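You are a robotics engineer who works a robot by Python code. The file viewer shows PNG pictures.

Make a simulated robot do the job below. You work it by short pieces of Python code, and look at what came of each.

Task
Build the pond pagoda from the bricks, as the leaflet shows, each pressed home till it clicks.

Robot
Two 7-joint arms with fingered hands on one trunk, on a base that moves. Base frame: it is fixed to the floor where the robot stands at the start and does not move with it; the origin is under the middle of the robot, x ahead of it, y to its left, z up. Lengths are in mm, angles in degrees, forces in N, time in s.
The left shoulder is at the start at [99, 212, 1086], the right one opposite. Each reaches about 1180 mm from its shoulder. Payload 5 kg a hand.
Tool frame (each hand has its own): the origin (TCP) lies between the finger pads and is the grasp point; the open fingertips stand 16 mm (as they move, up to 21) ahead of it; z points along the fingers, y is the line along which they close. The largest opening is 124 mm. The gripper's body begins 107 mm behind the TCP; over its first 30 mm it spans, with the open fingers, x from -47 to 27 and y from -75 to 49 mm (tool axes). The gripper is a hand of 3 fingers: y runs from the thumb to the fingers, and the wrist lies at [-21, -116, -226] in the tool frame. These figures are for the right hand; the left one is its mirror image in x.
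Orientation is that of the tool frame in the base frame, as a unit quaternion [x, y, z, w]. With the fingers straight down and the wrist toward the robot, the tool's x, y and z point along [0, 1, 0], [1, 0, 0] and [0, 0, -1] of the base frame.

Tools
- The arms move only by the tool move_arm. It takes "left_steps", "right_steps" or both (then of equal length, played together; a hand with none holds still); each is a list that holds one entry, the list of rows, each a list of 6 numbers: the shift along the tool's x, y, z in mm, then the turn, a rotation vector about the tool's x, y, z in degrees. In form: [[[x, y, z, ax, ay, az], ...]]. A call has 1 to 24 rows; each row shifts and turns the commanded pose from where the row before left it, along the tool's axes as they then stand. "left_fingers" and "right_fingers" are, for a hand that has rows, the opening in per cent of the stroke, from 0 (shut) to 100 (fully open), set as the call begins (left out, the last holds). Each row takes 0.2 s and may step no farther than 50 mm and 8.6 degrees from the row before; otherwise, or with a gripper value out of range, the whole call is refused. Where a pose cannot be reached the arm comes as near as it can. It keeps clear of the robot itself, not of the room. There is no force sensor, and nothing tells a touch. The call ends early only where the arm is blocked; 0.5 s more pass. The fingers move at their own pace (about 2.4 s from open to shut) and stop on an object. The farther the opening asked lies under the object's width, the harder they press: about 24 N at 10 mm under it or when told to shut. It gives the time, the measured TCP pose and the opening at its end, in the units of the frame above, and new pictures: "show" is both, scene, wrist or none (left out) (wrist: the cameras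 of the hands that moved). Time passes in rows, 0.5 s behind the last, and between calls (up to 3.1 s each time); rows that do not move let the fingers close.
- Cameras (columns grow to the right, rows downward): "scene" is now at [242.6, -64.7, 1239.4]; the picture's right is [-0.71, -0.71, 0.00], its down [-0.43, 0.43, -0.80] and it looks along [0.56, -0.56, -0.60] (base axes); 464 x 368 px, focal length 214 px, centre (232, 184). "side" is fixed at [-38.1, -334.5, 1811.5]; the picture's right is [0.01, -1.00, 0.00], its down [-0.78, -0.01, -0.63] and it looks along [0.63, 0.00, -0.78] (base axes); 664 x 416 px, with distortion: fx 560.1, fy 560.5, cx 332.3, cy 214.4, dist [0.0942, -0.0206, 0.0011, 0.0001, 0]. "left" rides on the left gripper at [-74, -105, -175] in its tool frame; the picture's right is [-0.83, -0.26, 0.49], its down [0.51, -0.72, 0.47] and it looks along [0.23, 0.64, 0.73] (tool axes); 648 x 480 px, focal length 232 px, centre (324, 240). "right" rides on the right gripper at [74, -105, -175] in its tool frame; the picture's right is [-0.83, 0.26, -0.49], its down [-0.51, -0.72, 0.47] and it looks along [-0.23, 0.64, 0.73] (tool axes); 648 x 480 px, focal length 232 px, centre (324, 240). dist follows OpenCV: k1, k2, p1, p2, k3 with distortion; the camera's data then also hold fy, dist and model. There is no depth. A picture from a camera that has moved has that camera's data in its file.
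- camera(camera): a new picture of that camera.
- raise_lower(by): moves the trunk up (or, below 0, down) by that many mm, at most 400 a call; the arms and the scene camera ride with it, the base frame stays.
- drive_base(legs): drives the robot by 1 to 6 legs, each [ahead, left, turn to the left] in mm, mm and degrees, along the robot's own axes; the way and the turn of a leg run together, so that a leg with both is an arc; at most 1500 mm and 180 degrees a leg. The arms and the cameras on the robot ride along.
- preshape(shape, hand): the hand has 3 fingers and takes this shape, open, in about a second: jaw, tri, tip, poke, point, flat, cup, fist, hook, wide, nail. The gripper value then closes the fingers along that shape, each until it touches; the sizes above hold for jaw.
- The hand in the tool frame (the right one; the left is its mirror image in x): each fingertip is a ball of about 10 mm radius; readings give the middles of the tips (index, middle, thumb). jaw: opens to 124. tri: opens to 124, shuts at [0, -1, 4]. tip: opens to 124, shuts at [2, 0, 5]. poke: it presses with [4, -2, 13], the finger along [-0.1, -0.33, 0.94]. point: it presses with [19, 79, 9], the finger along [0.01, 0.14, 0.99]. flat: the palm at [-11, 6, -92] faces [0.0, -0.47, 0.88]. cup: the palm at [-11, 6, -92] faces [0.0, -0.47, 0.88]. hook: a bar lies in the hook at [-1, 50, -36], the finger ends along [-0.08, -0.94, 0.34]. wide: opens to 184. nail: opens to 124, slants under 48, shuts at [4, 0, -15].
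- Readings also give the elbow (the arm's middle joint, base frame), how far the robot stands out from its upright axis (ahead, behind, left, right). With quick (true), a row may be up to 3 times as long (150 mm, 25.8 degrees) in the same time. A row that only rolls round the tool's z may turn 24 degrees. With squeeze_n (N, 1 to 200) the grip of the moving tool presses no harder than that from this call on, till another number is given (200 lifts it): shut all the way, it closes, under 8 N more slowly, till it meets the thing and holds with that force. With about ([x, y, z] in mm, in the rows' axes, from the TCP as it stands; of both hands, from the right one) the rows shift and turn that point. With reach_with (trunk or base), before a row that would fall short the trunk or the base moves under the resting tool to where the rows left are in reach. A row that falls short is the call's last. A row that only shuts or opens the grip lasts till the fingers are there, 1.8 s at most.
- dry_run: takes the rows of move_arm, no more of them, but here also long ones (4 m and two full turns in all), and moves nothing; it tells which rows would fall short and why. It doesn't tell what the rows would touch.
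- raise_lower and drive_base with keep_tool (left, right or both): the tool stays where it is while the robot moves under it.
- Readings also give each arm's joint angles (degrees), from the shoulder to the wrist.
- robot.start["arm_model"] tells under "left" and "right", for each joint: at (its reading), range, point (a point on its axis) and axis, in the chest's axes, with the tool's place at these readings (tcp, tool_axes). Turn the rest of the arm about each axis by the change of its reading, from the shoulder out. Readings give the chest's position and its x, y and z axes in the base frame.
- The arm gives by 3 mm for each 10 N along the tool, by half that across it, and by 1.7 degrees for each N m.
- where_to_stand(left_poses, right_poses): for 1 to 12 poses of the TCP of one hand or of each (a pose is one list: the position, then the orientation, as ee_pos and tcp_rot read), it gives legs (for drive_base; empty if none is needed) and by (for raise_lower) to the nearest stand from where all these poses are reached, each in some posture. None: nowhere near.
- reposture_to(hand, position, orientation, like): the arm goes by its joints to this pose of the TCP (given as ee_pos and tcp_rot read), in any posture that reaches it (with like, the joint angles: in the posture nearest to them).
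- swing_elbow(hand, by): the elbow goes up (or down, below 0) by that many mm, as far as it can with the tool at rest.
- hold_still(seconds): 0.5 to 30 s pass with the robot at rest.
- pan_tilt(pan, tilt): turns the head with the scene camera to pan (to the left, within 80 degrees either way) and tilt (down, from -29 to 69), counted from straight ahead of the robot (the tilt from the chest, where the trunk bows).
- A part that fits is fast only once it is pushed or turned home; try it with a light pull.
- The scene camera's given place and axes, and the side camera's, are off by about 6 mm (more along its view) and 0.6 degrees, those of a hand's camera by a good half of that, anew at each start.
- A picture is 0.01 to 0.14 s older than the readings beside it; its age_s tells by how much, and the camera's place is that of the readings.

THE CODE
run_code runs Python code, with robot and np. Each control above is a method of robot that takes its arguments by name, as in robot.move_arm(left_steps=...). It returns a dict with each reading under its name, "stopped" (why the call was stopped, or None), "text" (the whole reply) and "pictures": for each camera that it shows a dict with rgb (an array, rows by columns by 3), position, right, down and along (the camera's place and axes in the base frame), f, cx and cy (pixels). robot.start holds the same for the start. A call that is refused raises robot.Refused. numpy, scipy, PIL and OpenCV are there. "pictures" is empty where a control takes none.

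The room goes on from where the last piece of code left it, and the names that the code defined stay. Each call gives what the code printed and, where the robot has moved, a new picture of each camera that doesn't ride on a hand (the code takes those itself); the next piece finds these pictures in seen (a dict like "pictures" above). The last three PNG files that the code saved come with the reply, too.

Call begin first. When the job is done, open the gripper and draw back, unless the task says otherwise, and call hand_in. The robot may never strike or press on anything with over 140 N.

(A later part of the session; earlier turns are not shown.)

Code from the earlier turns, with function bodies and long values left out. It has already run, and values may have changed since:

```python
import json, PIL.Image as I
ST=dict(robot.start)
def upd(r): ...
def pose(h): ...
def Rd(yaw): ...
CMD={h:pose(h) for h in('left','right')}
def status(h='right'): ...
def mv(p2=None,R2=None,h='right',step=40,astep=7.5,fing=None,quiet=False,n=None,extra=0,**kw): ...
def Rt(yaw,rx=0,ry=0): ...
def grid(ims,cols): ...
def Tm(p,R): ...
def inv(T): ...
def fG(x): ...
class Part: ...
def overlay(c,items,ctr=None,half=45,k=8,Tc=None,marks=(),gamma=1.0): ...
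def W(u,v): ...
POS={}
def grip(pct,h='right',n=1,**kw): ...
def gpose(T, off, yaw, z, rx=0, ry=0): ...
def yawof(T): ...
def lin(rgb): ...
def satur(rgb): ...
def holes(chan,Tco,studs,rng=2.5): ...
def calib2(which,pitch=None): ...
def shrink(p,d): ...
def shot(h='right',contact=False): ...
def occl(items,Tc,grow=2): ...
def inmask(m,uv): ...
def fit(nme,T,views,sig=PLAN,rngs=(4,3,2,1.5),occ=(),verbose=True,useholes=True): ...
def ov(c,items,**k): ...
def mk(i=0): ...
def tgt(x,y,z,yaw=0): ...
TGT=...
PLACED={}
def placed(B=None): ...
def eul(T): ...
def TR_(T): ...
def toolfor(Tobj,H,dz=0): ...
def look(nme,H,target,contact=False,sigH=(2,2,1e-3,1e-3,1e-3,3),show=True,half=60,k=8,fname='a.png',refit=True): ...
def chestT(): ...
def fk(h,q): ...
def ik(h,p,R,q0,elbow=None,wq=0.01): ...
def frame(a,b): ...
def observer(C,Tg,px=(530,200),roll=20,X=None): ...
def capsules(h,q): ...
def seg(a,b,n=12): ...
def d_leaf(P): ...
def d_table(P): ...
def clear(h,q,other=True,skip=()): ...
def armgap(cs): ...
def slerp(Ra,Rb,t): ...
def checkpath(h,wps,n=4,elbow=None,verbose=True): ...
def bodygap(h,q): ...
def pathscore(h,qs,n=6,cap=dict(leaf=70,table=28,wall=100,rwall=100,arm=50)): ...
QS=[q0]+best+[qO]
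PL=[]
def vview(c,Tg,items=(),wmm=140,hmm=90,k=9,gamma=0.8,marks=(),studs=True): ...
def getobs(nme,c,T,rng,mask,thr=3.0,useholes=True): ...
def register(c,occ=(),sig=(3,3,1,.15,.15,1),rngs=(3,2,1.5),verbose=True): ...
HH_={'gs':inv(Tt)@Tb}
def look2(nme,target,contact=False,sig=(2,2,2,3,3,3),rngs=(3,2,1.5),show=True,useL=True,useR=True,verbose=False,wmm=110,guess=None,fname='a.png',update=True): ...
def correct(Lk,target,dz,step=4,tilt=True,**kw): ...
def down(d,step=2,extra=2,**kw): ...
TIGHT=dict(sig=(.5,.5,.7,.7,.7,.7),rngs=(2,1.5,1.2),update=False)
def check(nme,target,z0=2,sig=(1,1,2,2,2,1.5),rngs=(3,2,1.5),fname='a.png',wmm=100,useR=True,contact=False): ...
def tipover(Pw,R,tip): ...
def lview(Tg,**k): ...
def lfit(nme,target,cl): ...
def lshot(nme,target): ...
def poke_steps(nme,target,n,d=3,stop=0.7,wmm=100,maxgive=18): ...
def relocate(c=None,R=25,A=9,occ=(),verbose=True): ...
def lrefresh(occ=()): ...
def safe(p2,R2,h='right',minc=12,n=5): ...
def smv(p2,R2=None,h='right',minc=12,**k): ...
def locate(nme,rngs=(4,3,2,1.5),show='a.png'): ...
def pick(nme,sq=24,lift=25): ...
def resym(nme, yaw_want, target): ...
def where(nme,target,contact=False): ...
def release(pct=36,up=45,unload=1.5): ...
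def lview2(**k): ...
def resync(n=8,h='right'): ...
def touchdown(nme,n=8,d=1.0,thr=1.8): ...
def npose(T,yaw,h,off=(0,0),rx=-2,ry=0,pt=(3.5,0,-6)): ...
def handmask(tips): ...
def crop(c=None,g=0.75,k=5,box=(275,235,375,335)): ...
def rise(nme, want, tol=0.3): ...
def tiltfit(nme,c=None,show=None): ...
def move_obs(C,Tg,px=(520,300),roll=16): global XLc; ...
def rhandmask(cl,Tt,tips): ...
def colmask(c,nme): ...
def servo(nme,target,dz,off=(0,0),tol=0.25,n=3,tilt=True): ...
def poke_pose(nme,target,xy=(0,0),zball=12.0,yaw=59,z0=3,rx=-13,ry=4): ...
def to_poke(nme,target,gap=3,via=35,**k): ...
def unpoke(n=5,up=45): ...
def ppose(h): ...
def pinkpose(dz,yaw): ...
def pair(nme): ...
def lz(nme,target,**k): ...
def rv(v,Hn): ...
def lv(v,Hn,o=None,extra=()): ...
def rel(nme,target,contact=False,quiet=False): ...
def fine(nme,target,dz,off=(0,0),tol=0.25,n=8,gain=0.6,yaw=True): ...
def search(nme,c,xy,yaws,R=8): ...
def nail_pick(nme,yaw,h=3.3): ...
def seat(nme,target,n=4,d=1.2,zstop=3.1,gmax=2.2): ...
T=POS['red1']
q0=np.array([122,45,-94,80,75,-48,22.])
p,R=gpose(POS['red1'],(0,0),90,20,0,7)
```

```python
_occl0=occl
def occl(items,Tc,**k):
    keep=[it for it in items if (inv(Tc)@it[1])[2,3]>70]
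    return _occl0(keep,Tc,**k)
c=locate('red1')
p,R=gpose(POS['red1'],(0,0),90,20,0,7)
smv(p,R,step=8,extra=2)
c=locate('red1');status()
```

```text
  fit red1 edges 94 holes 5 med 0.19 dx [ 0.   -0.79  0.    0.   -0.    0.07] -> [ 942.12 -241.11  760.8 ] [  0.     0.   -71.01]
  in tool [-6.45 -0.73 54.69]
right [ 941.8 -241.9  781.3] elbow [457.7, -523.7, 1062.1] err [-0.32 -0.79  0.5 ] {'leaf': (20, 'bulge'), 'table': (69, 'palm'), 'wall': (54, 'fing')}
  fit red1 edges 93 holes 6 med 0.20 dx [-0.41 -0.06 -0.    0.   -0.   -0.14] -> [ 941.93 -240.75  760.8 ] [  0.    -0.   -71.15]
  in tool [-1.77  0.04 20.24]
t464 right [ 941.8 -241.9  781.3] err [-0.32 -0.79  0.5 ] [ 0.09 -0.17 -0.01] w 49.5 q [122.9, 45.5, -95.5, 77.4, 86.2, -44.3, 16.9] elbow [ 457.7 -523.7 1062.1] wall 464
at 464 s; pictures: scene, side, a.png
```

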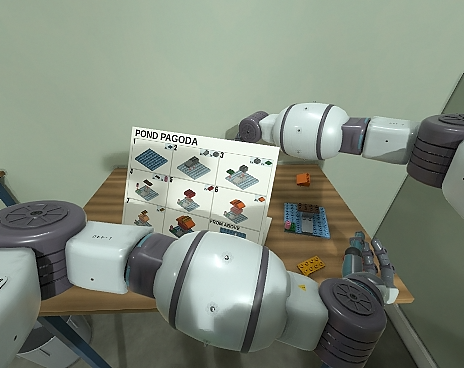

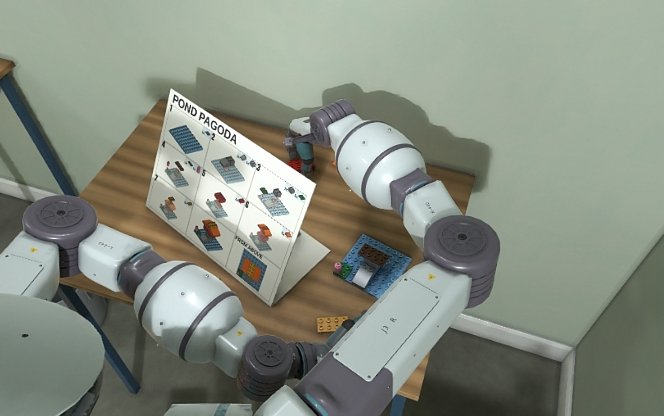

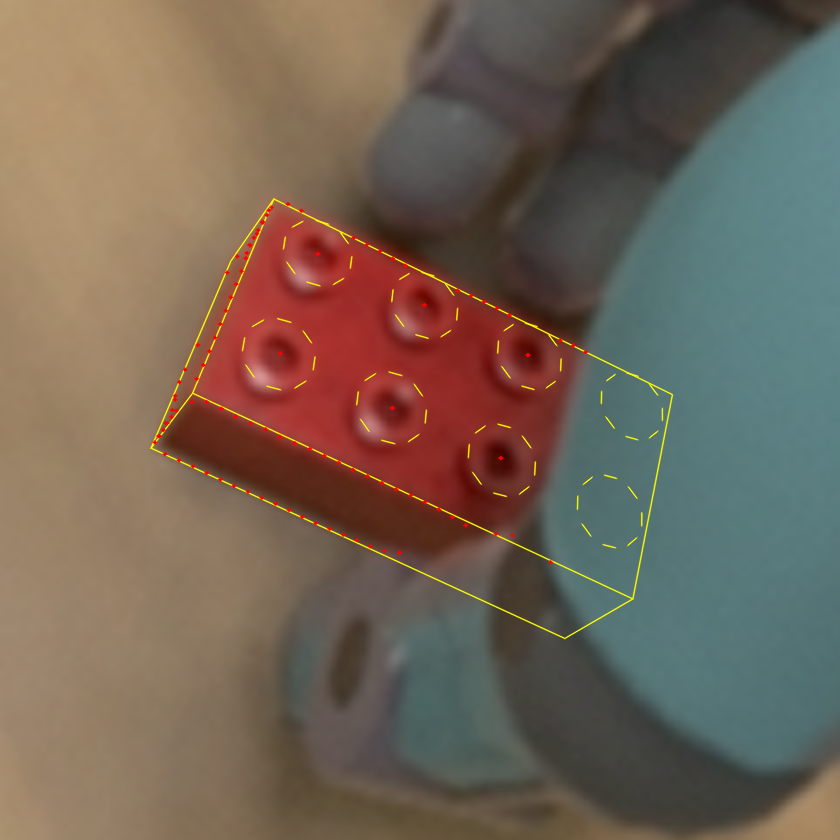

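```python
pick('red1')
```

```text
w 25.8 [[13.3, 19.7, 4.8], [-13.4, 22.5, 4.0], [-1.2, -25.8, 3.0]]
  fit red1 edges 71 holes 2 med 0.15 dx [ 0.91 -1.66  0.   -0.   -0.    3.42] -> [ 940.65 -242.13  760.71] [ -0.     0.   -67.73]
  fit red1 edges 64 holes 2 med 0.18 dx [ 0.09  0.1  -0.    0.   -0.    0.44] -> [ 940.77 -242.37  786.1 ] [  0.01  -0.02 -67.27]
H [-2.67 -1.61 20.13] [-2.75 -1.51 20.12] w 25.7
at 466 s; pictures: scene, side, p.png
```

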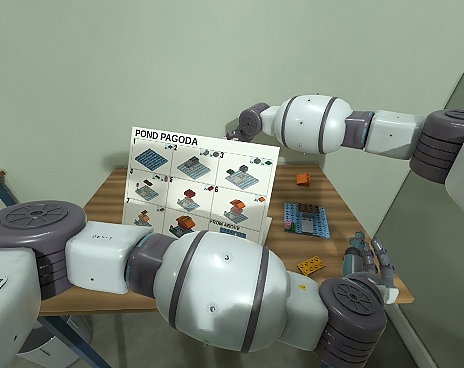

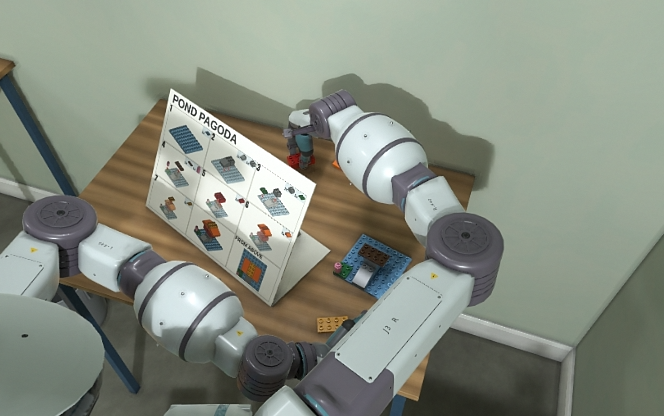

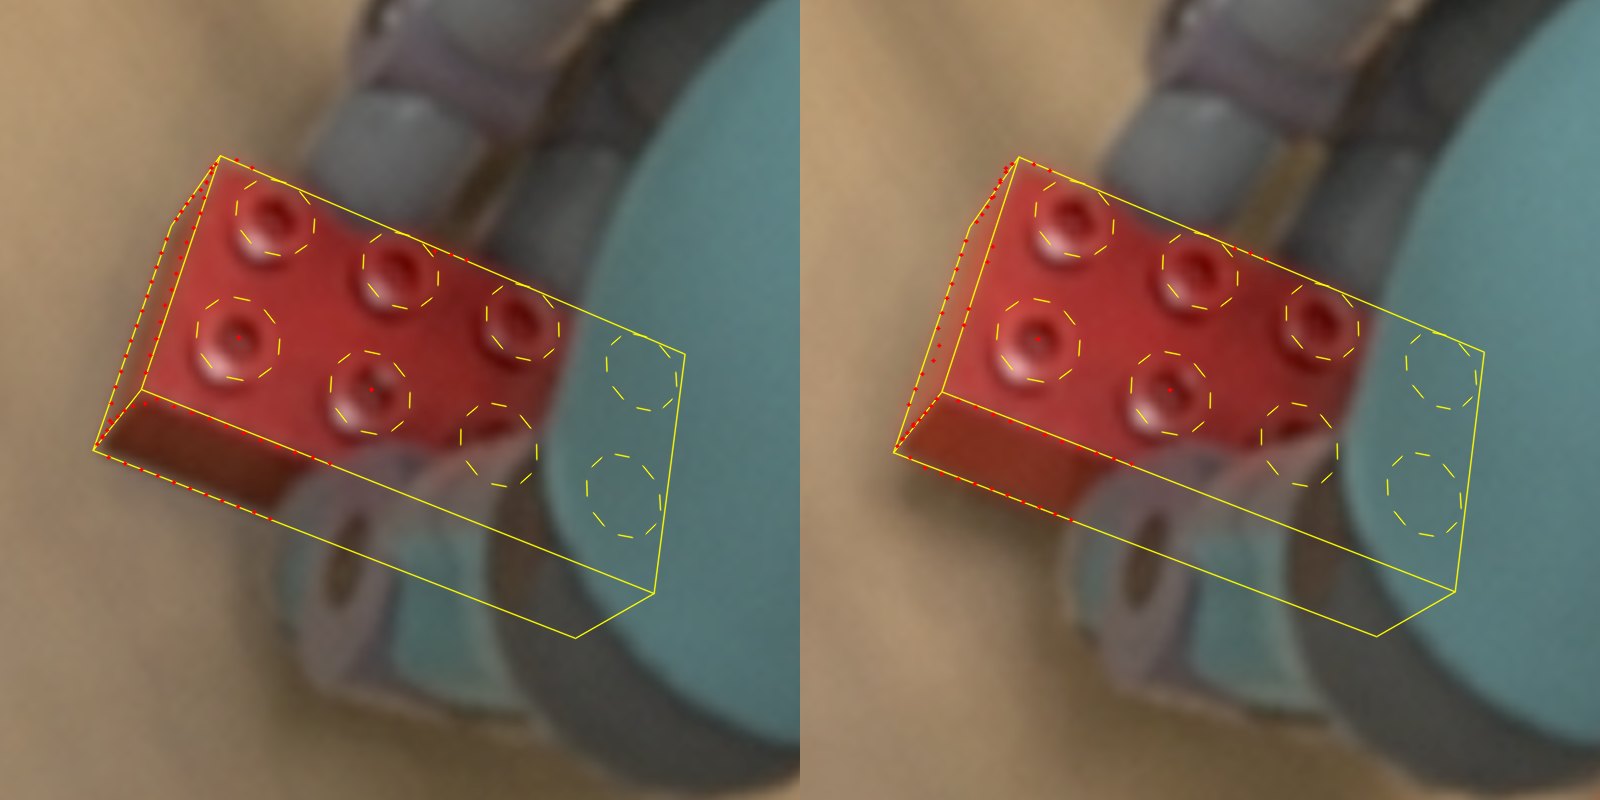

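```python
smv([917,-277,862],Rt(19,0,10),step=15)
smv([850,-400,880],Rt(35,0,7),step=25)
smv([720,-440,885],Rt(55,0,7),step=25)
tg=TGT['redL'];print(resym('red1',57,tg))
smv(*toolfor(POS['base']@tg,HH_['red1'],35),step=20)
smv(*toolfor(POS['base']@tg,HH_['red1'],15),step=8,extra=2)
Lk=look2('red1',tg)
```

```text
right [ 916.8 -277.7  862.5] elbow [424.0, -560.0, 1094.5] err [-0.2 -0.7  0.5] {'leaf': (61, 'bulge'), 'wall': (65, 'fing')}
right [ 849.5 -400.5  881.2] elbow [354.7, -617.6, 1083.8] err [-0.5 -0.5  1.2] {}
right [ 718.1 -439.7  886.5] elbow [262.8, -664.2, 1082.1] err [-1.9  0.3  1.5] {}
2.9666474134771477
right [ 654.6 -401.   867.4] elbow [210.9, -679.5, 1077.4] err [-0.05 -1.2   0.09] {'leaf': (73, 'palm')}
right [ 653.9 -401.1  847.6] elbow [210.2, -674.6, 1075.0] err [-0.75 -1.3   0.29] {'leaf': (69, 'fing')}
red1 rel [-0.15 -0.64 14.84] [-0.18 -0.72 -2.42] | inhand [-2.85 -1.29 20.93] | n [64, 71] med 0.14 | base [ 0.07  0.21 -0.47] -0.11 | tool-cmd [-0.63 -0.66  0.66] w 25.3
at 474 s; pictures: scene, side, a.png
```

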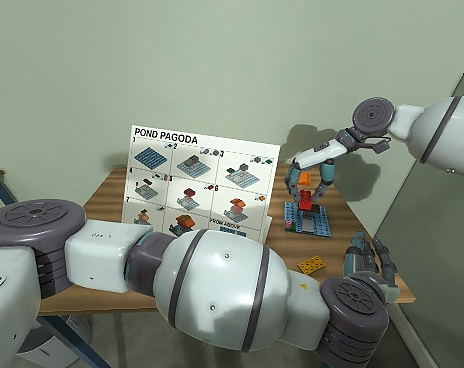

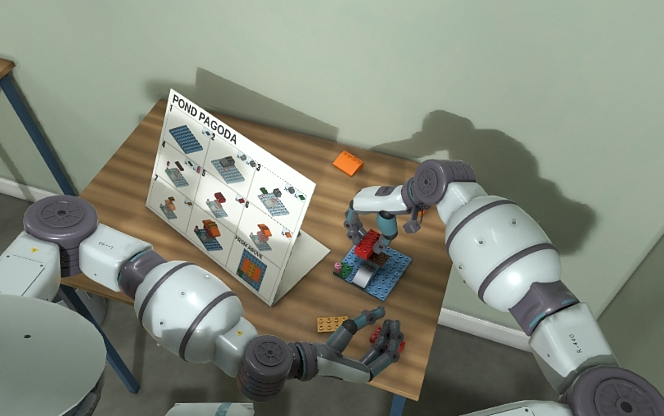

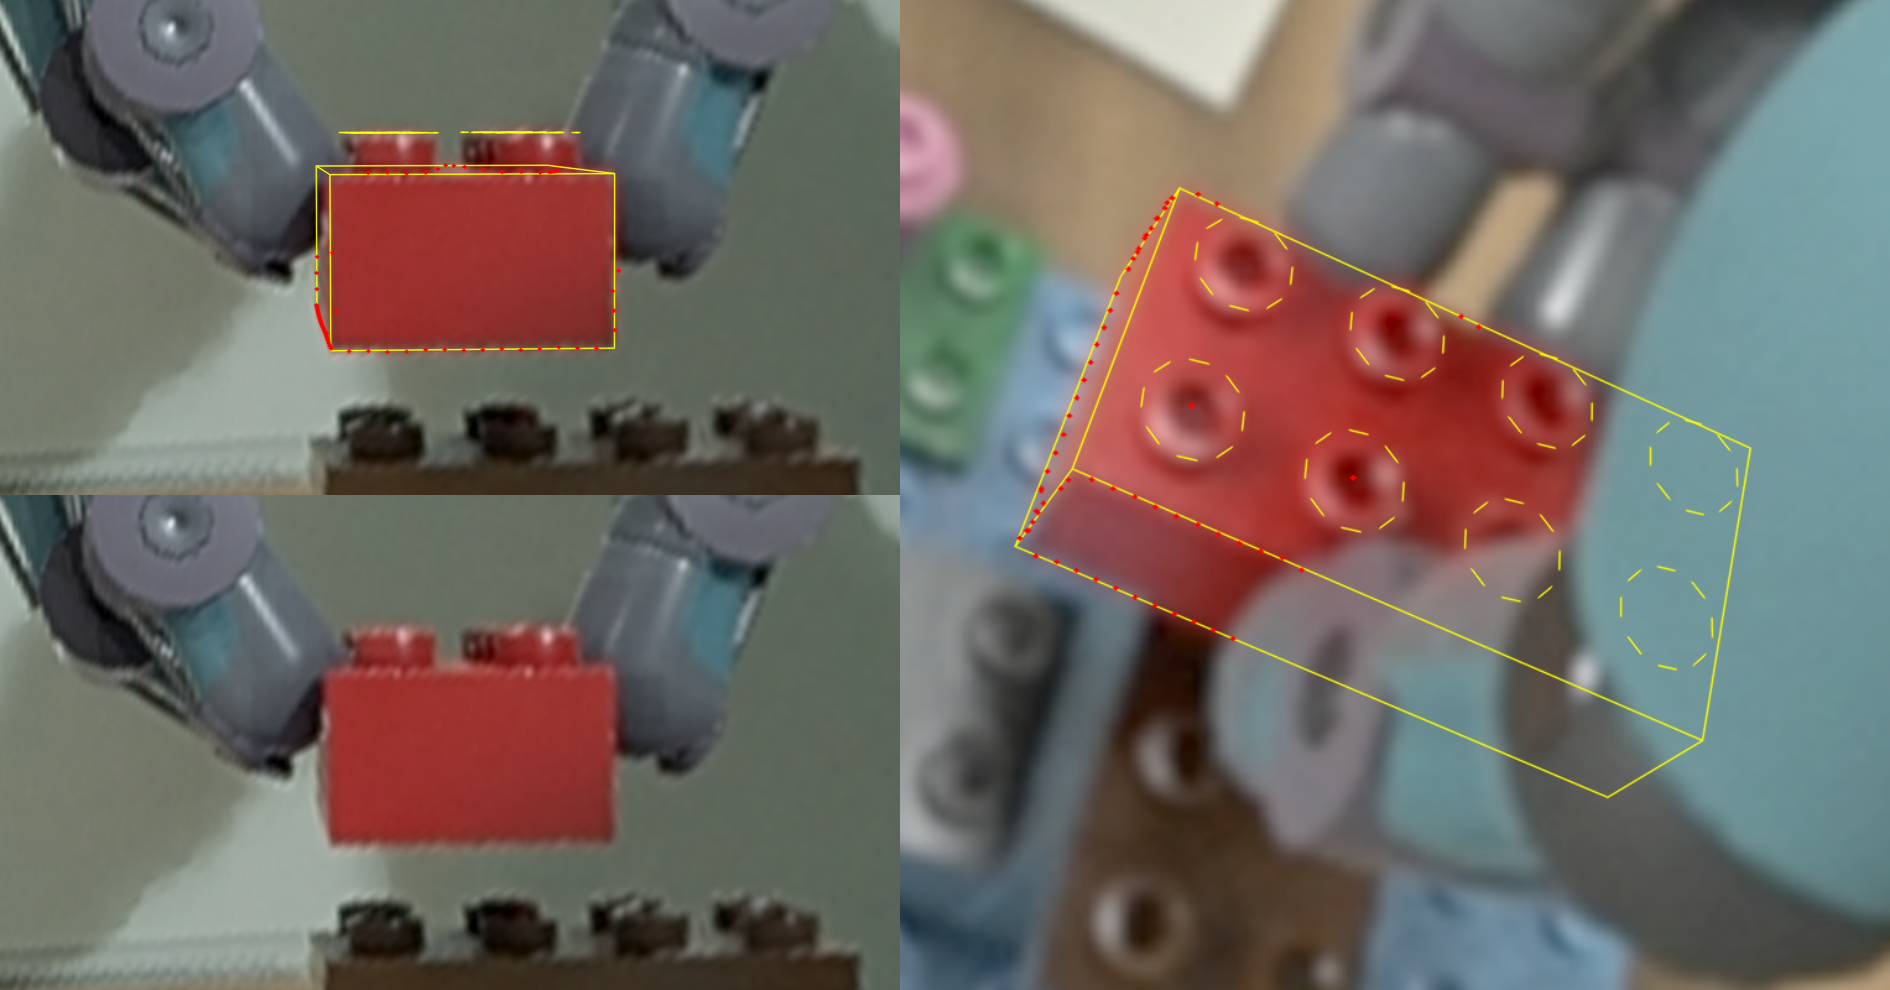

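```python
correct(Lk,tg,12);Lk=look2('red1',tg,sig=(1,1,1,1.5,1.5,2),show=False)
correct(Lk,tg,7);Lk=look2('red1',tg,sig=(1,1,1,1.5,1.5,2));print(ST['right_fingertips'])
```

```text
red1 rel [ 0.3   0.21 12.55] [0.52 0.23 0.67] | inhand [-3.22 -1.37 20.63] | n [61, 88] med 0.16 | base [ 0.05  0.33 -0.67] -0.16 | tool-cmd [-0.53 -0.39  0.97] w 25.3
red1 rel [ 0.78 -0.    7.28] [-0.38 -1.37  0.85] | inhand [-3.5  -1.03 20.27] | n [62, 79] med 0.16 | base [ 0.13  0.35 -0.83] -0.22 | tool-cmd [-0.31 -0.88  0.93] w 25.3
[[11.7, 20.9, 4.0], [-13.4, 22.5, 4.0], [0.3, -25.5, 2.8]]
at 476 s; pictures: scene, side, a.png
```

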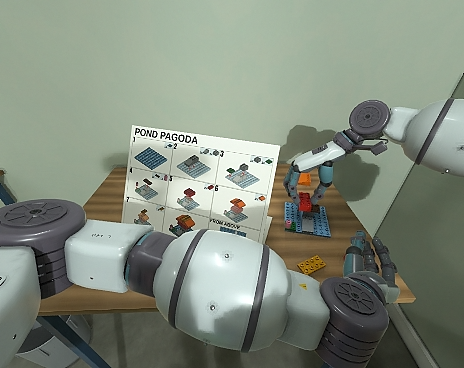

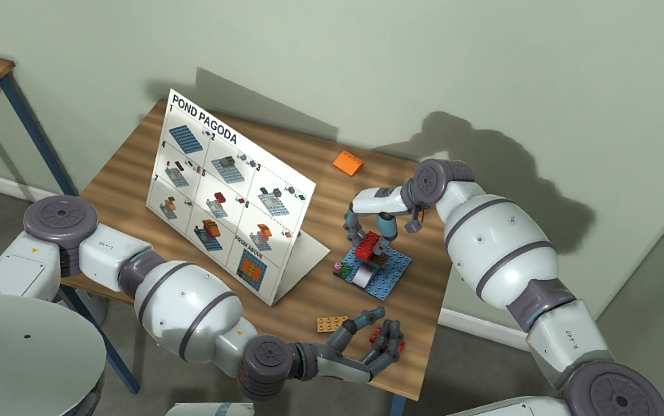

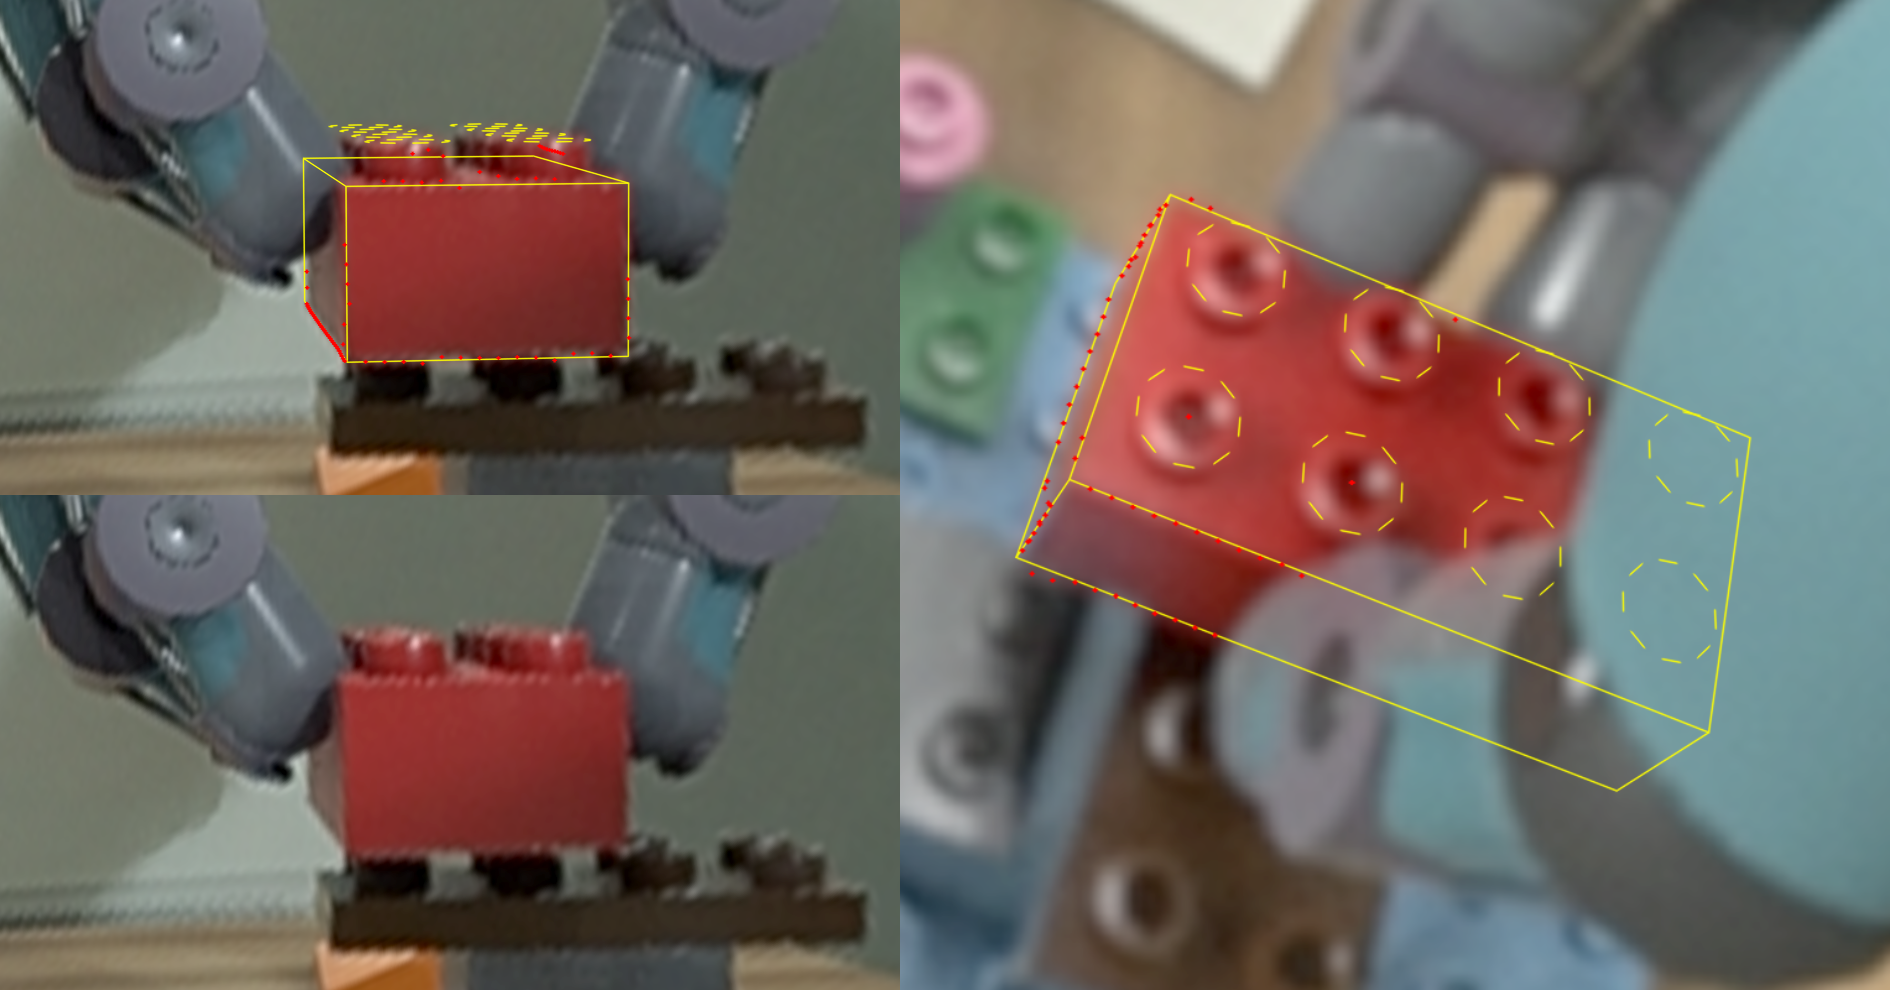

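```python
HH_['red1'][:3,3]=[-3.1,-1.2,20.4]
fine('red1',tg,6.0,n=5)
seat('red1',tg,n=5)
Lk=look2('red1',tg,contact=True,**TIGHT)
```

```text
red1 off [ 0.38 -0.16  7.21] yaw 0.84 give 0.3
  red1 off [ 0.27 -0.08  6.42] yaw 0.37 give 1.0
  red1 off [ 0.33 -0.13  6.32] yaw 0.35 give 1.3
  red1 off [-0.62 -0.22  6.2 ] yaw -0.13 give 1.6
  red1 off [0.2  1.01 6.14] yaw -0.17 give 0.9
  red1 off [-0.12  0.54  5.03] yaw -0.13 give 1.0
  red1 off [-0.59  0.09  3.66] yaw 0.13 give 1.4
  red1 off [-0.61  0.08  3.66] yaw 0.13 give 2.5
  red1 off [-0.73  0.18  3.27] yaw 0.12 give 3.4
  red1 off [-0.5   0.25  3.14] yaw 0.05 give 3.4
red1 rel [-0.25  0.01  2.77] [-0.22 -1.7  -0.33] | inhand [-3.39 -1.43 20.71] | n [57, 72] med 0.14 | base [ 1.38 -0.1  -0.76] -0.45 | tool-cmd [-0.46 -0.07  4.22] w 24.1
at 483 s; pictures: scene, side, a.png
```

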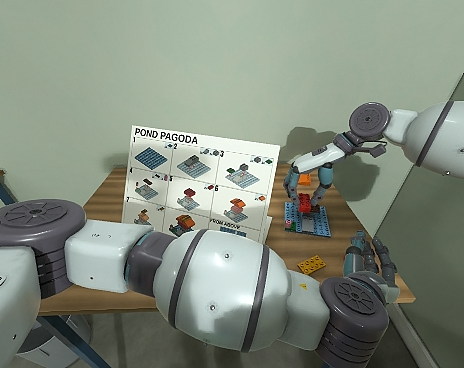

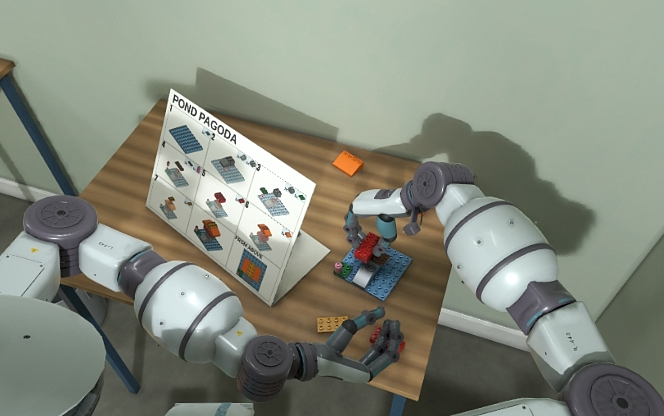

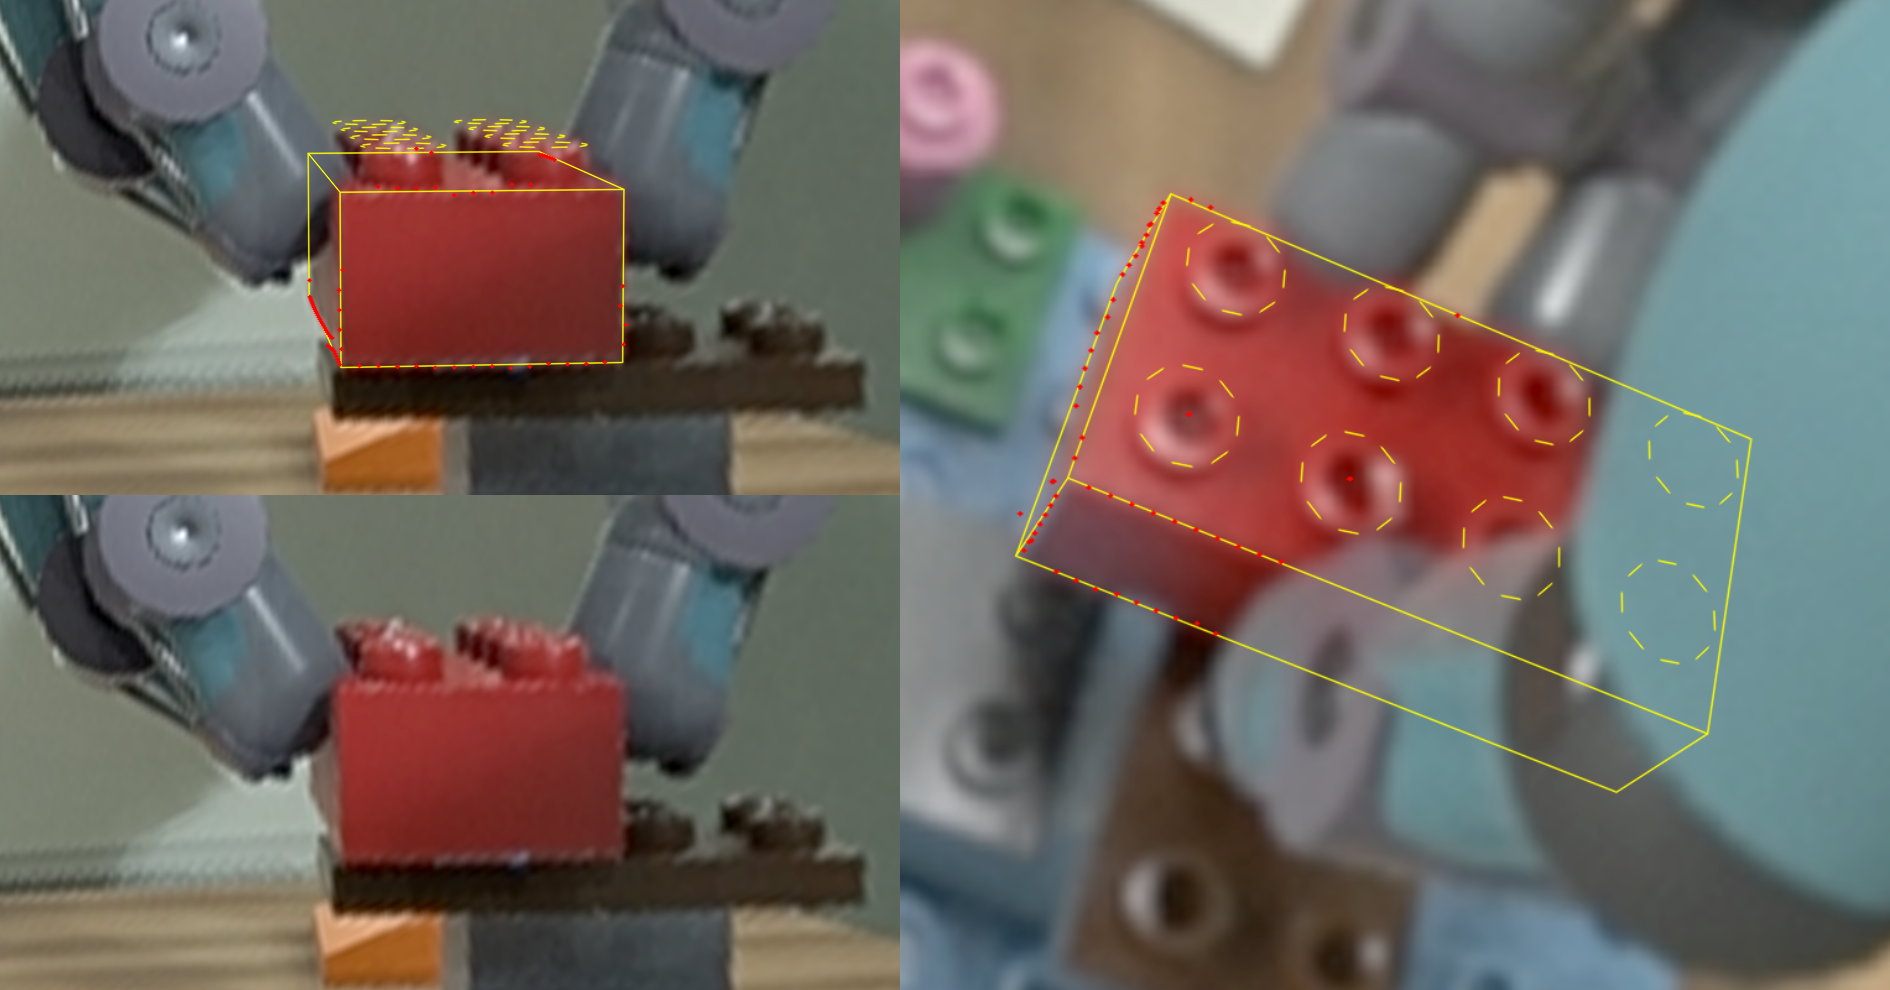

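```python
def press_steps(nme,tg,n,d=1.8,maxgive=12,stop=0.5):
    ims=[]
    for i in range(n):
        down(d,step=1.5);e,a,_=rel(nme,tg,contact=True);give=pose('right')[0][2]-CMD['right'][0][2]
        ims.append(lz(nme,tg,wmm=110,hmm=80,k=600/110));print('   w',ST['right_width'])
        if e[2]<stop or give>maxgive: break
    I.fromarray(grid(ims[-6:],3)).save('a.png')
press_steps('red1',tg,5,maxgive=10,stop=-0.5)
```

```text
red1 off [-0.51  0.38  1.68] yaw 0.05 give 5.6
   w 24.1
  red1 off [-0.54  0.36  0.55] yaw 0.04 give 5.6
   w 24.1
  red1 off [-0.33  0.43 -0.02] yaw 0.01 give 6.9
   w 24.4
  red1 off [-0.25  0.51 -0.3 ] yaw 0.03 give 8.2
   w 24.4
  red1 off [-0.21  0.71 -0.6 ] yaw 0.03 give 9.7
   w 24.1
at 487 s; pictures: scene, side, a.png
```

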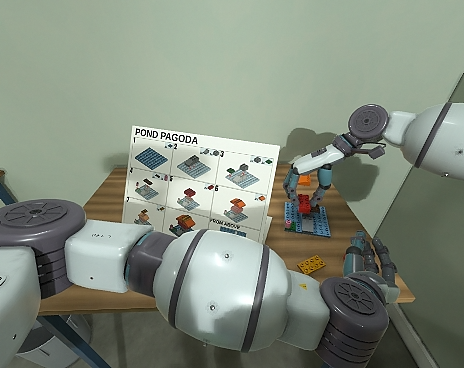

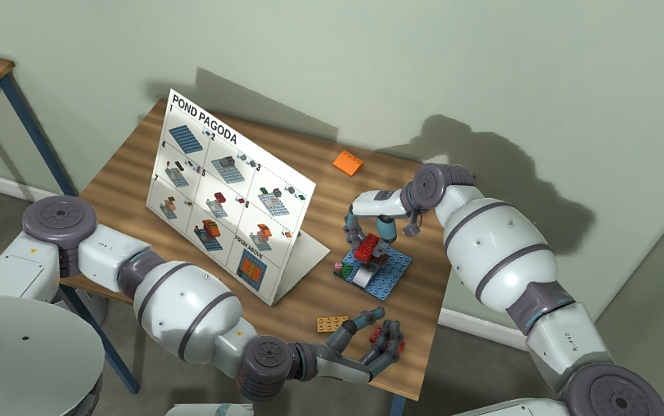

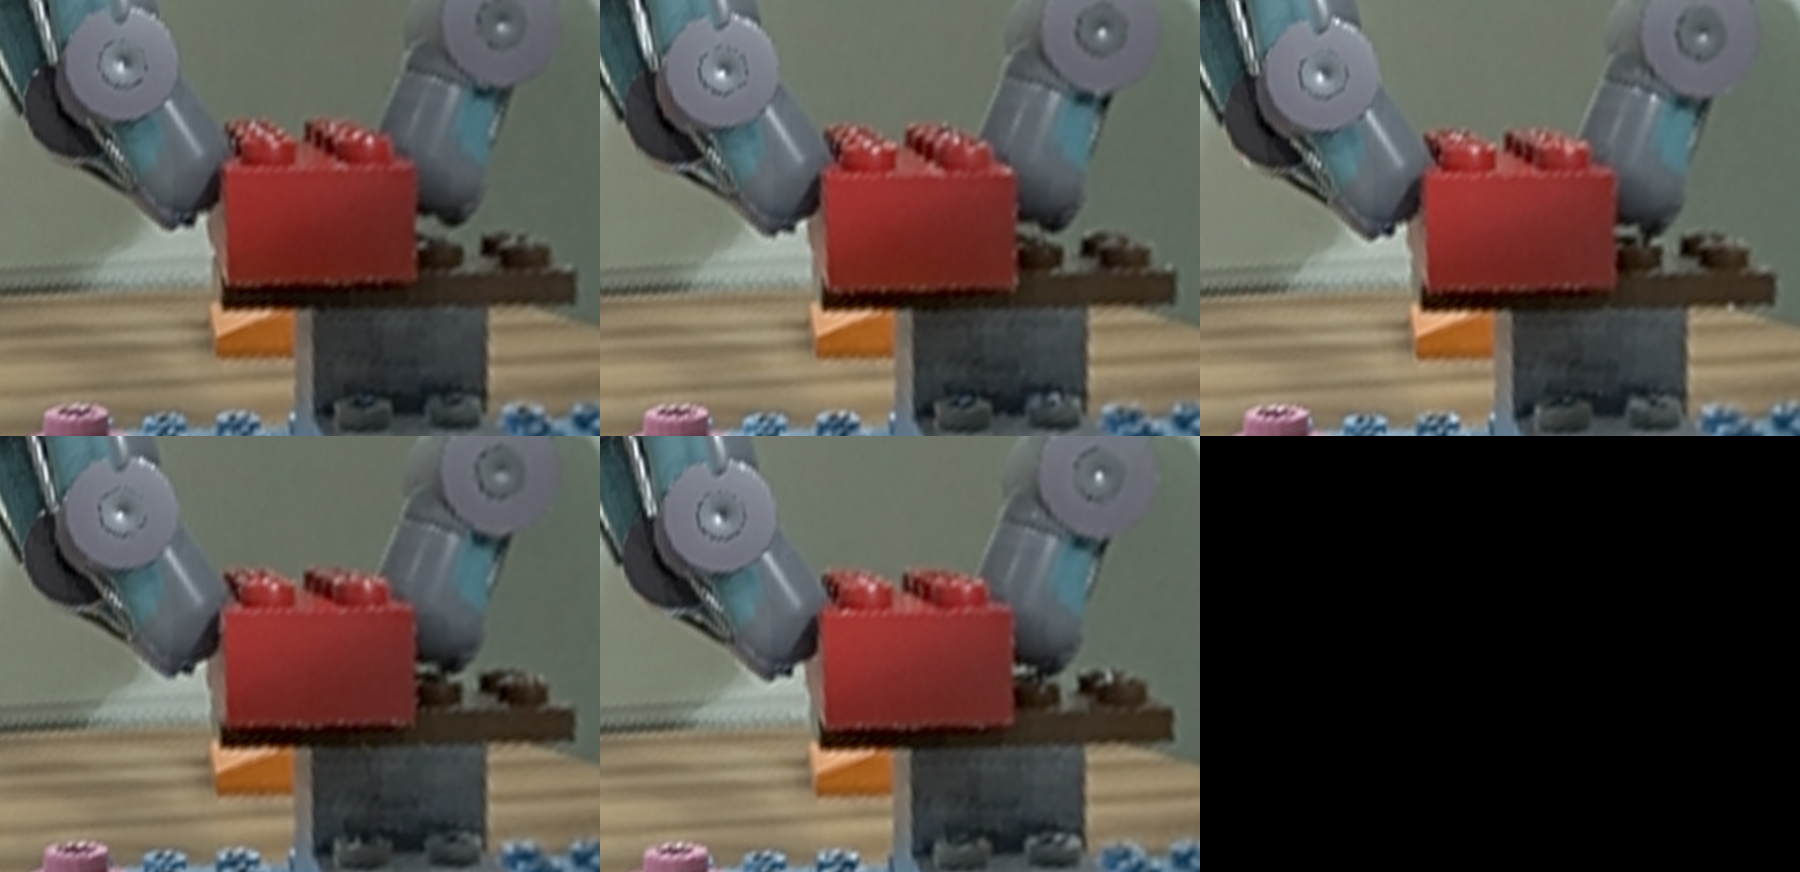

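```python
down(-8.5,step=1.5);grip(36,n=2);mv(CMD['right'][0]+[0,0,12],step=4,quiet=True);smv(CMD['right'][0]+[10,-25,35],step=15,extra=1)
occ=[('red1',POS['base']@tg)]
relocate(occ=occ);lrefresh(occ);Lk=check('red1',tg,z0=0.5)
```

```text
right [ 664.6 -425.2  878.4] elbow [215.4, -678.6, 1077.9] err [ 0.08 -0.85  0.37] {}
  fit base edges 62 holes 18 med 0.10 dx [ 0.25  0.78 -0.35 -0.03  0.03 -0.24] -> [ 645.55 -415.    760.45] [ -0.03   0.03 -32.49]
base moved [ 0.25 -0.22  0.  ] -0.24 now [ 645.55 -415.    760.8 ] -32.49
  fit base edges 64 holes 5 med 0.17 dx [-0.16 -0.5  -0.08  0.04 -0.   -0.02] -> [ 645.15 -415.33  760.72] [  0.04  -0.   -32.51]
red1 rel [-0.42  0.51 -0.03] [ 0.03 -0.44 -0.15] | inhand [13.23 13.83 68.82] | n [153, 145] med 0.28 | base [-0.02 -0.01 -0.32] 0.00 | tool-cmd [-0.21 -0.39  0.47] w 46.8
at 493 s; pictures: scene, side, a.png
```

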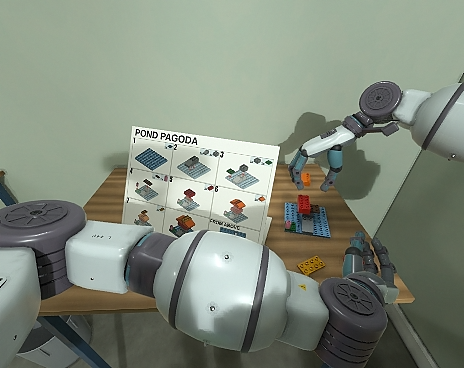

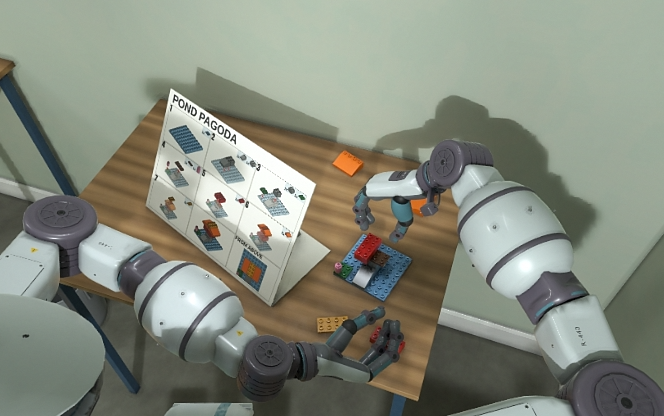

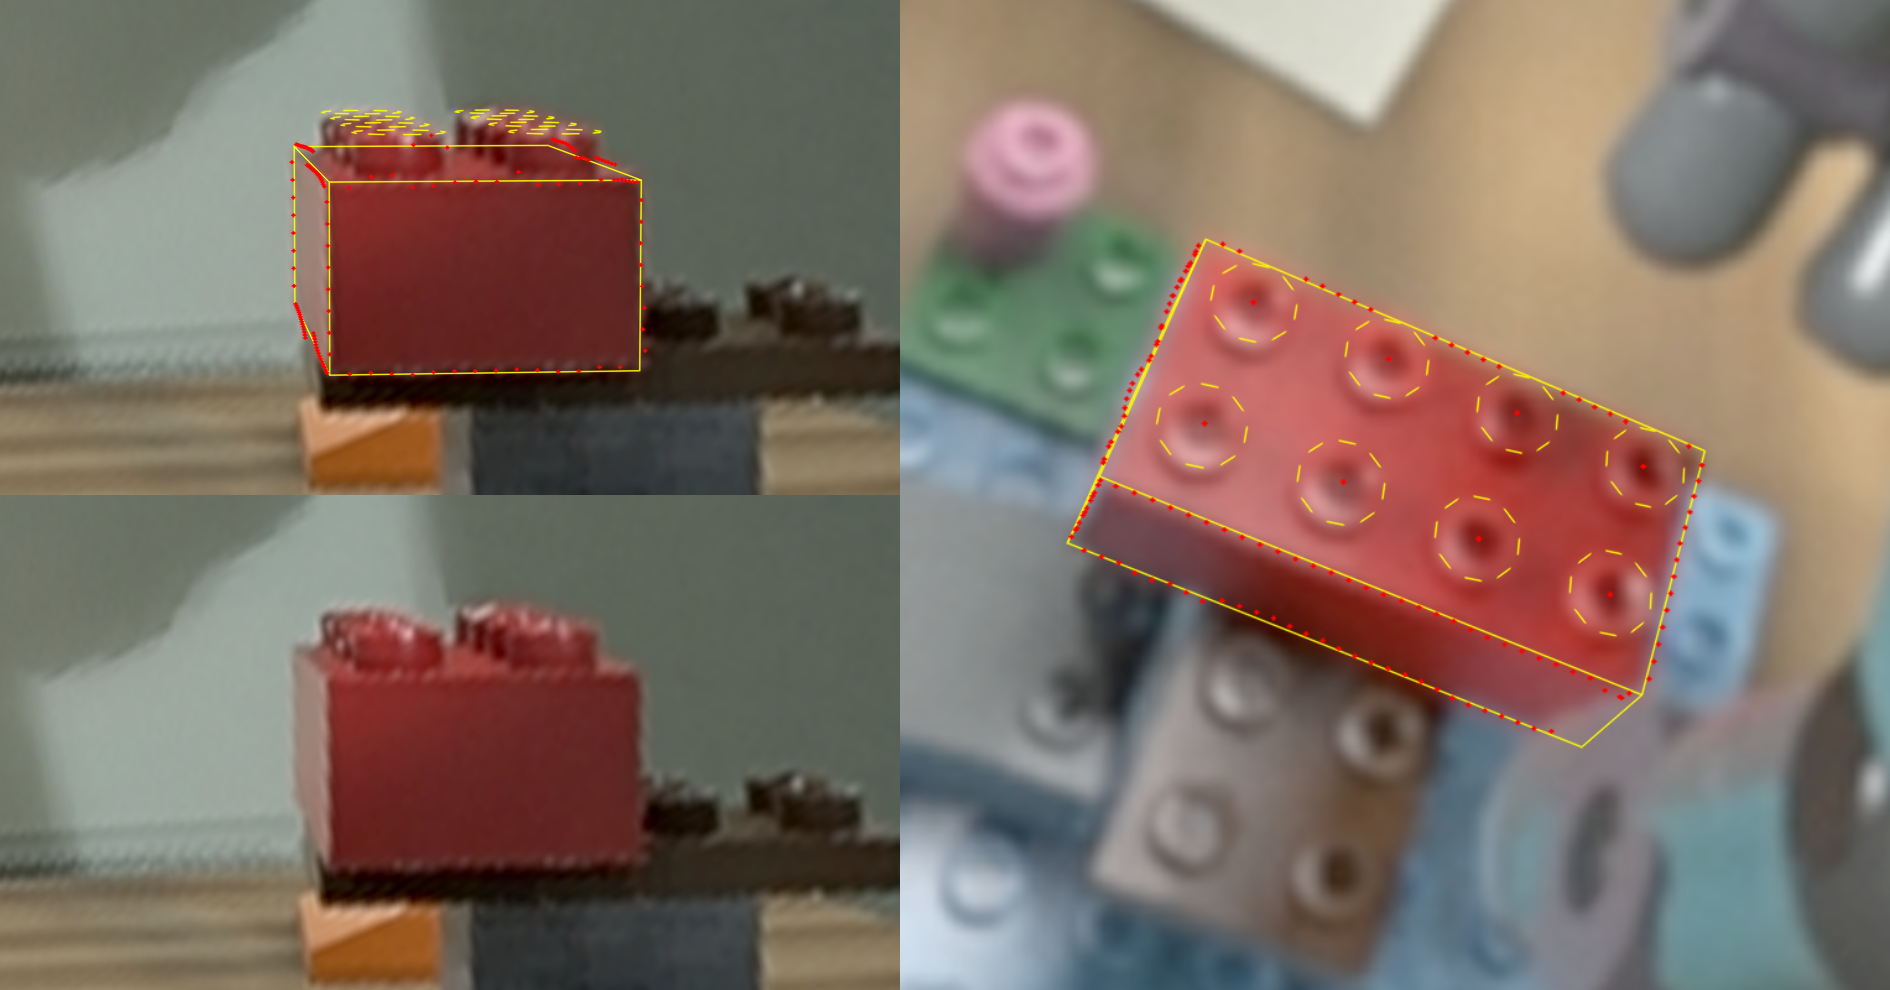

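```python
PLACED['red1']=TGT['redL']
LST=(CMD['left'][0].copy(),CMD['left'][1].copy())
print(len(PL),[ (np.round(p[0]),) for p in PL],QS[0] if len(QS) else None)
print('left now',LST[0],ST['left_joint angles'],ST['left_elbow'],clear('left',ST['left_joint angles']))
for k,v in capsules('left',ST['left_joint angles']).items(): print(k,v[0].round(),v[1].round(),v[2])
p,R=gpose(POS['red2'],(0,0),180,20)
checkpath('right',[((560,-470,890),Rd(56)),(p+[0,0,70],R),(p,R)],n=3)
```

```text
12 [(array([692., 156., 977.]),), (array([663.,  53., 964.]),), (array([613., -42., 963.]),), (array([ 546., -124.,  979.]),), (array([ 527., -176.,  934.]),), (array([ 498., -227.,  891.]),), (array([ 460., -274.,  865.]),), (array([ 413., -315.,  865.]),), (array([ 437., -350.,  865.]),), (array([ 456., -384.,  865.]),), (array([ 468., -417.,  865.]),), (array([ 473., -449.,  854.]),)] [123.   66.4 -68.5 119.   78.3 -75.7  33.3]
left now [ 467.17 -426.88  850.53] [114.4, -1.8, -105.1, 120.8, 0.7, -55.1, -43.9] [564.3, 160.0, 980.8] {'leaf': (128, 'cam'), 'table': (27, 'fing'), 'wall': (486, 'thumb'), 'rwall': (507, 'fing'), 'arm': (128, 'thumb')}
upper [  99.  212. 1087.] [564. 162. 981.] 70
fore [564. 162. 981.] [ 341. -215.  921.] 60
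bulge [441. -45. 948.] [ 403. -110.  938.] 92
wrist [ 341. -215.  921.] [ 360. -268.  902.] 55
palm [ 368. -280.  892.] [ 391. -376.  836.] 42
fing [ 403. -412.  815.] [ 452. -445.  828.] 28
thumb [ 432. -338.  880.] [ 481. -401.  874.] 22
cam [ 421. -212.  849.] [ 370. -248.  892.] 18
[ 560. -470.  890.] [120.  96. -81. 115. 116. -64. -42.] [  85. -691. 1094.] {'leaf': (131, 'fing'), 'table': (177, 'palm'), 'wall': (356, 'wrist'), 'rwall': (114, 'upper'), 'arm': (57, 'fing')}
[ 462.06 -437.96  850.8 ] [118. 107. -85. 129. 114. -57. -41.] [  -7. -679. 1104.] {'leaf': (159, 'fing'), 'table': (138, 'palm'), 'wall': (459, 'wrist'), 'rwall': (95, 'upper'), 'arm': (-44, 'fing')}
[ 462.06 -437.96  780.8 ] [115. 106. -92. 128. 110. -48. -45.] [   4. -681. 1104.] {'leaf': (162, 'fing'), 'table': (68, 'palm'), 'wall': (459, 'wrist'), 'rwall': (97, 'upper'), 'arm': (-36, 'palm')}
worst {'leaf': (97, 'fing'), 'table': (68, 'palm'), 'wall': (286, 'fore'), 'rwall': (95, 'upper'), 'arm': (-44, 'fing')}
at 493 s; pictures: none, as the robot has not moved
```

```python
qr,e,_=ik('right',p,R,np.array([115,106,-92,128,110,-48,-45.]))
py,Ry=npose(POS['yellow'],90,3,pt=(4.2,-1,-6));qy,e2,_=ik('right',py,Ry,np.array([115,100,-92,128,80,-55,20.]));print(e2,qy.round())
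qsave=list(ST['left_joint angles']);ql=np.array(qsave)
for i in range(11,1,-1):
    ql,e,pts=ik('left',*PL[i],ql);ST['left_joint angles']=list(ql)
    print(i,round(e,1),ql.round(),np.round(QS[i]),'red2',clear('right',qr)['arm'],'yellow',clear('right',qy)['arm'],clear('right',qy)['leaf'],'| left',{k:v for k,v in clear('left',ql).items() if k in('leaf','table')})
ST['left_joint angles']=qsave
```

```text
10.467874341945333 [ 60.  95. -45. 143.  42. -50.  63.]
Traceback (most recent call last):
  File "code114", line 6, in <module>
    print(i,round(e,1),ql.round(),np.round(QS[i]),'red2',clear('right',qr)['arm'],'yellow',clear('right',qy)['arm'],clear('right',qy)['leaf'],'| left',{k:v for k,v in clear('left',ql).items() if k in('leaf','table')})
                                           ~~^^^
IndexError: list index out of range
at 493 s; pictures: none, as the robot has not moved
```

```python
ST['left_joint angles']=qsave
print('yellow yaw',yawof(POS['yellow']),'hand',yawof(Tm(py,Ry))-90,py)
ql=np.array(qsave)
try:
  for i in range(11,1,-1):
    ql,e,pts=ik('left',*PL[i],ql);ST['left_joint angles']=list(ql)
    print(i,round(e,1),ql.round(),'red2',clear('right',qr)['arm'],'yellow',clear('right',qy)['arm'],clear('right',qy)['leaf'],'| left',{k:v for k,v in clear('left',ql).items() if k in('leaf','table')})
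finally: ST['left_joint angles']=qsave
for yr in (90,):
  for rx,ry in [(-2,0),(-2,10),(5,0)]:
    py,Ry=npose(POS['yellow'],yr,3,rx=rx,ry=ry,pt=(4.2,-1,-6))
    for q0 in ([115,100,-92,128,80,-55,20.],[125,90,-100,135,70,-65,40.]):
        q_,e2,pts=ik('right',py,Ry,np.array(q0));print(rx,ry,round(e2,1),q_.round(),pts[3].round(),clear('right',q_)['leaf'])
```

```text
yellow yaw -85.21075938527046 hand 4.789240614729522 [ 503.49 -332.49  757.84]
11 0.0 [ 114.   -2. -105.  117.   -2.  -48.  -44.] red2 (-50, 'palm') yellow (-34, 'palm') (78, 'palm') | left {'leaf': (109, 'cam'), 'table': (29, 'fing')}
10 0.0 [ 113.    1. -100.  122.    9.  -51.  -38.] red2 (-32, 'palm') yellow (-52, 'palm') (78, 'palm') | left {'leaf': (137, 'cam'), 'table': (57, 'fing')}
9 0.0 [112.   4. -96. 126.  18. -53. -32.] red2 (-20, 'palm') yellow (-53, 'palm') (78, 'palm') | left {'leaf': (140, 'thumb'), 'table': (64, 'fing')}
8 0.0 [111.   7. -92. 130.  27. -54. -25.] red2 (11, 'palm') yellow (-22, 'cam') (78, 'palm') | left {'leaf': (131, 'thumb'), 'table': (70, 'fing')}
7 0.0 [109.  11. -88. 134.  35. -56. -19.] red2 (51, 'palm') yellow (-6, 'cam') (78, 'palm') | left {'leaf': (134, 'thumb'), 'table': (76, 'fing')}
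6 0.0 [105.  18. -83. 134.  38. -54. -12.] red2 (54, 'fing') yellow (-28, 'cam') (78, 'palm') | left {'leaf': (82, 'thumb'), 'table': (80, 'fing')}
5 0.0 [104.  25. -76. 135.  43. -53.  -5.] red2 (97, 'fing') yellow (17, 'cam') (78, 'palm') | left {'leaf': (69, 'thumb'), 'table': (103, 'thumb')}
4 0.0 [104.  31. -69. 137.  50. -53.   3.] red2 (165, 'fing') yellow (91, 'cam') (78, 'palm') | left {'leaf': (77, 'fing'), 'table': (141, 'thumb')}
3 0.0 [104.  38. -61. 138.  57. -53.  11.] red2 (238, 'palm') yellow (156, 'cam') (78, 'palm') | left {'leaf': (113, 'fing'), 'table': (184, 'thumb')}
2 0.0 [107.  44. -60. 133.  62. -61.  16.] red2 (283, 'upper') yellow (245, 'palm') (78, 'palm') | left {'leaf': (99, 'fing'), 'table': (173, 'thumb')}
-2 0 10.5 [ 60.  95. -45. 143.  42. -50.  63.] [ 116. -690. 1112.] (78, 'palm')
-2 0 10.5 [ 70.  94. -55. 143.  43. -51.  62.] [ 113. -691. 1104.] (78, 'palm')
-2 10 0.0 [ 116.   98. -101.  143.   46.  -44.   60.] [  69. -690. 1085.] (85, 'fing')
-2 10 0.0 [ 124.   98. -108.  143.   47.  -45.   59.] [  66. -690. 1077.] (85, 'fing')
5 0 2.1 [107.  91. -88. 143.  50. -60.  58.] [ 126. -690. 1079.] (72, 'palm')
5 0 2.1 [118.  91. -98. 143.  50. -60.  58.] [ 126. -690. 1078.] (72, 'palm')
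at 493 s; pictures: none, as the robot has not moved
```

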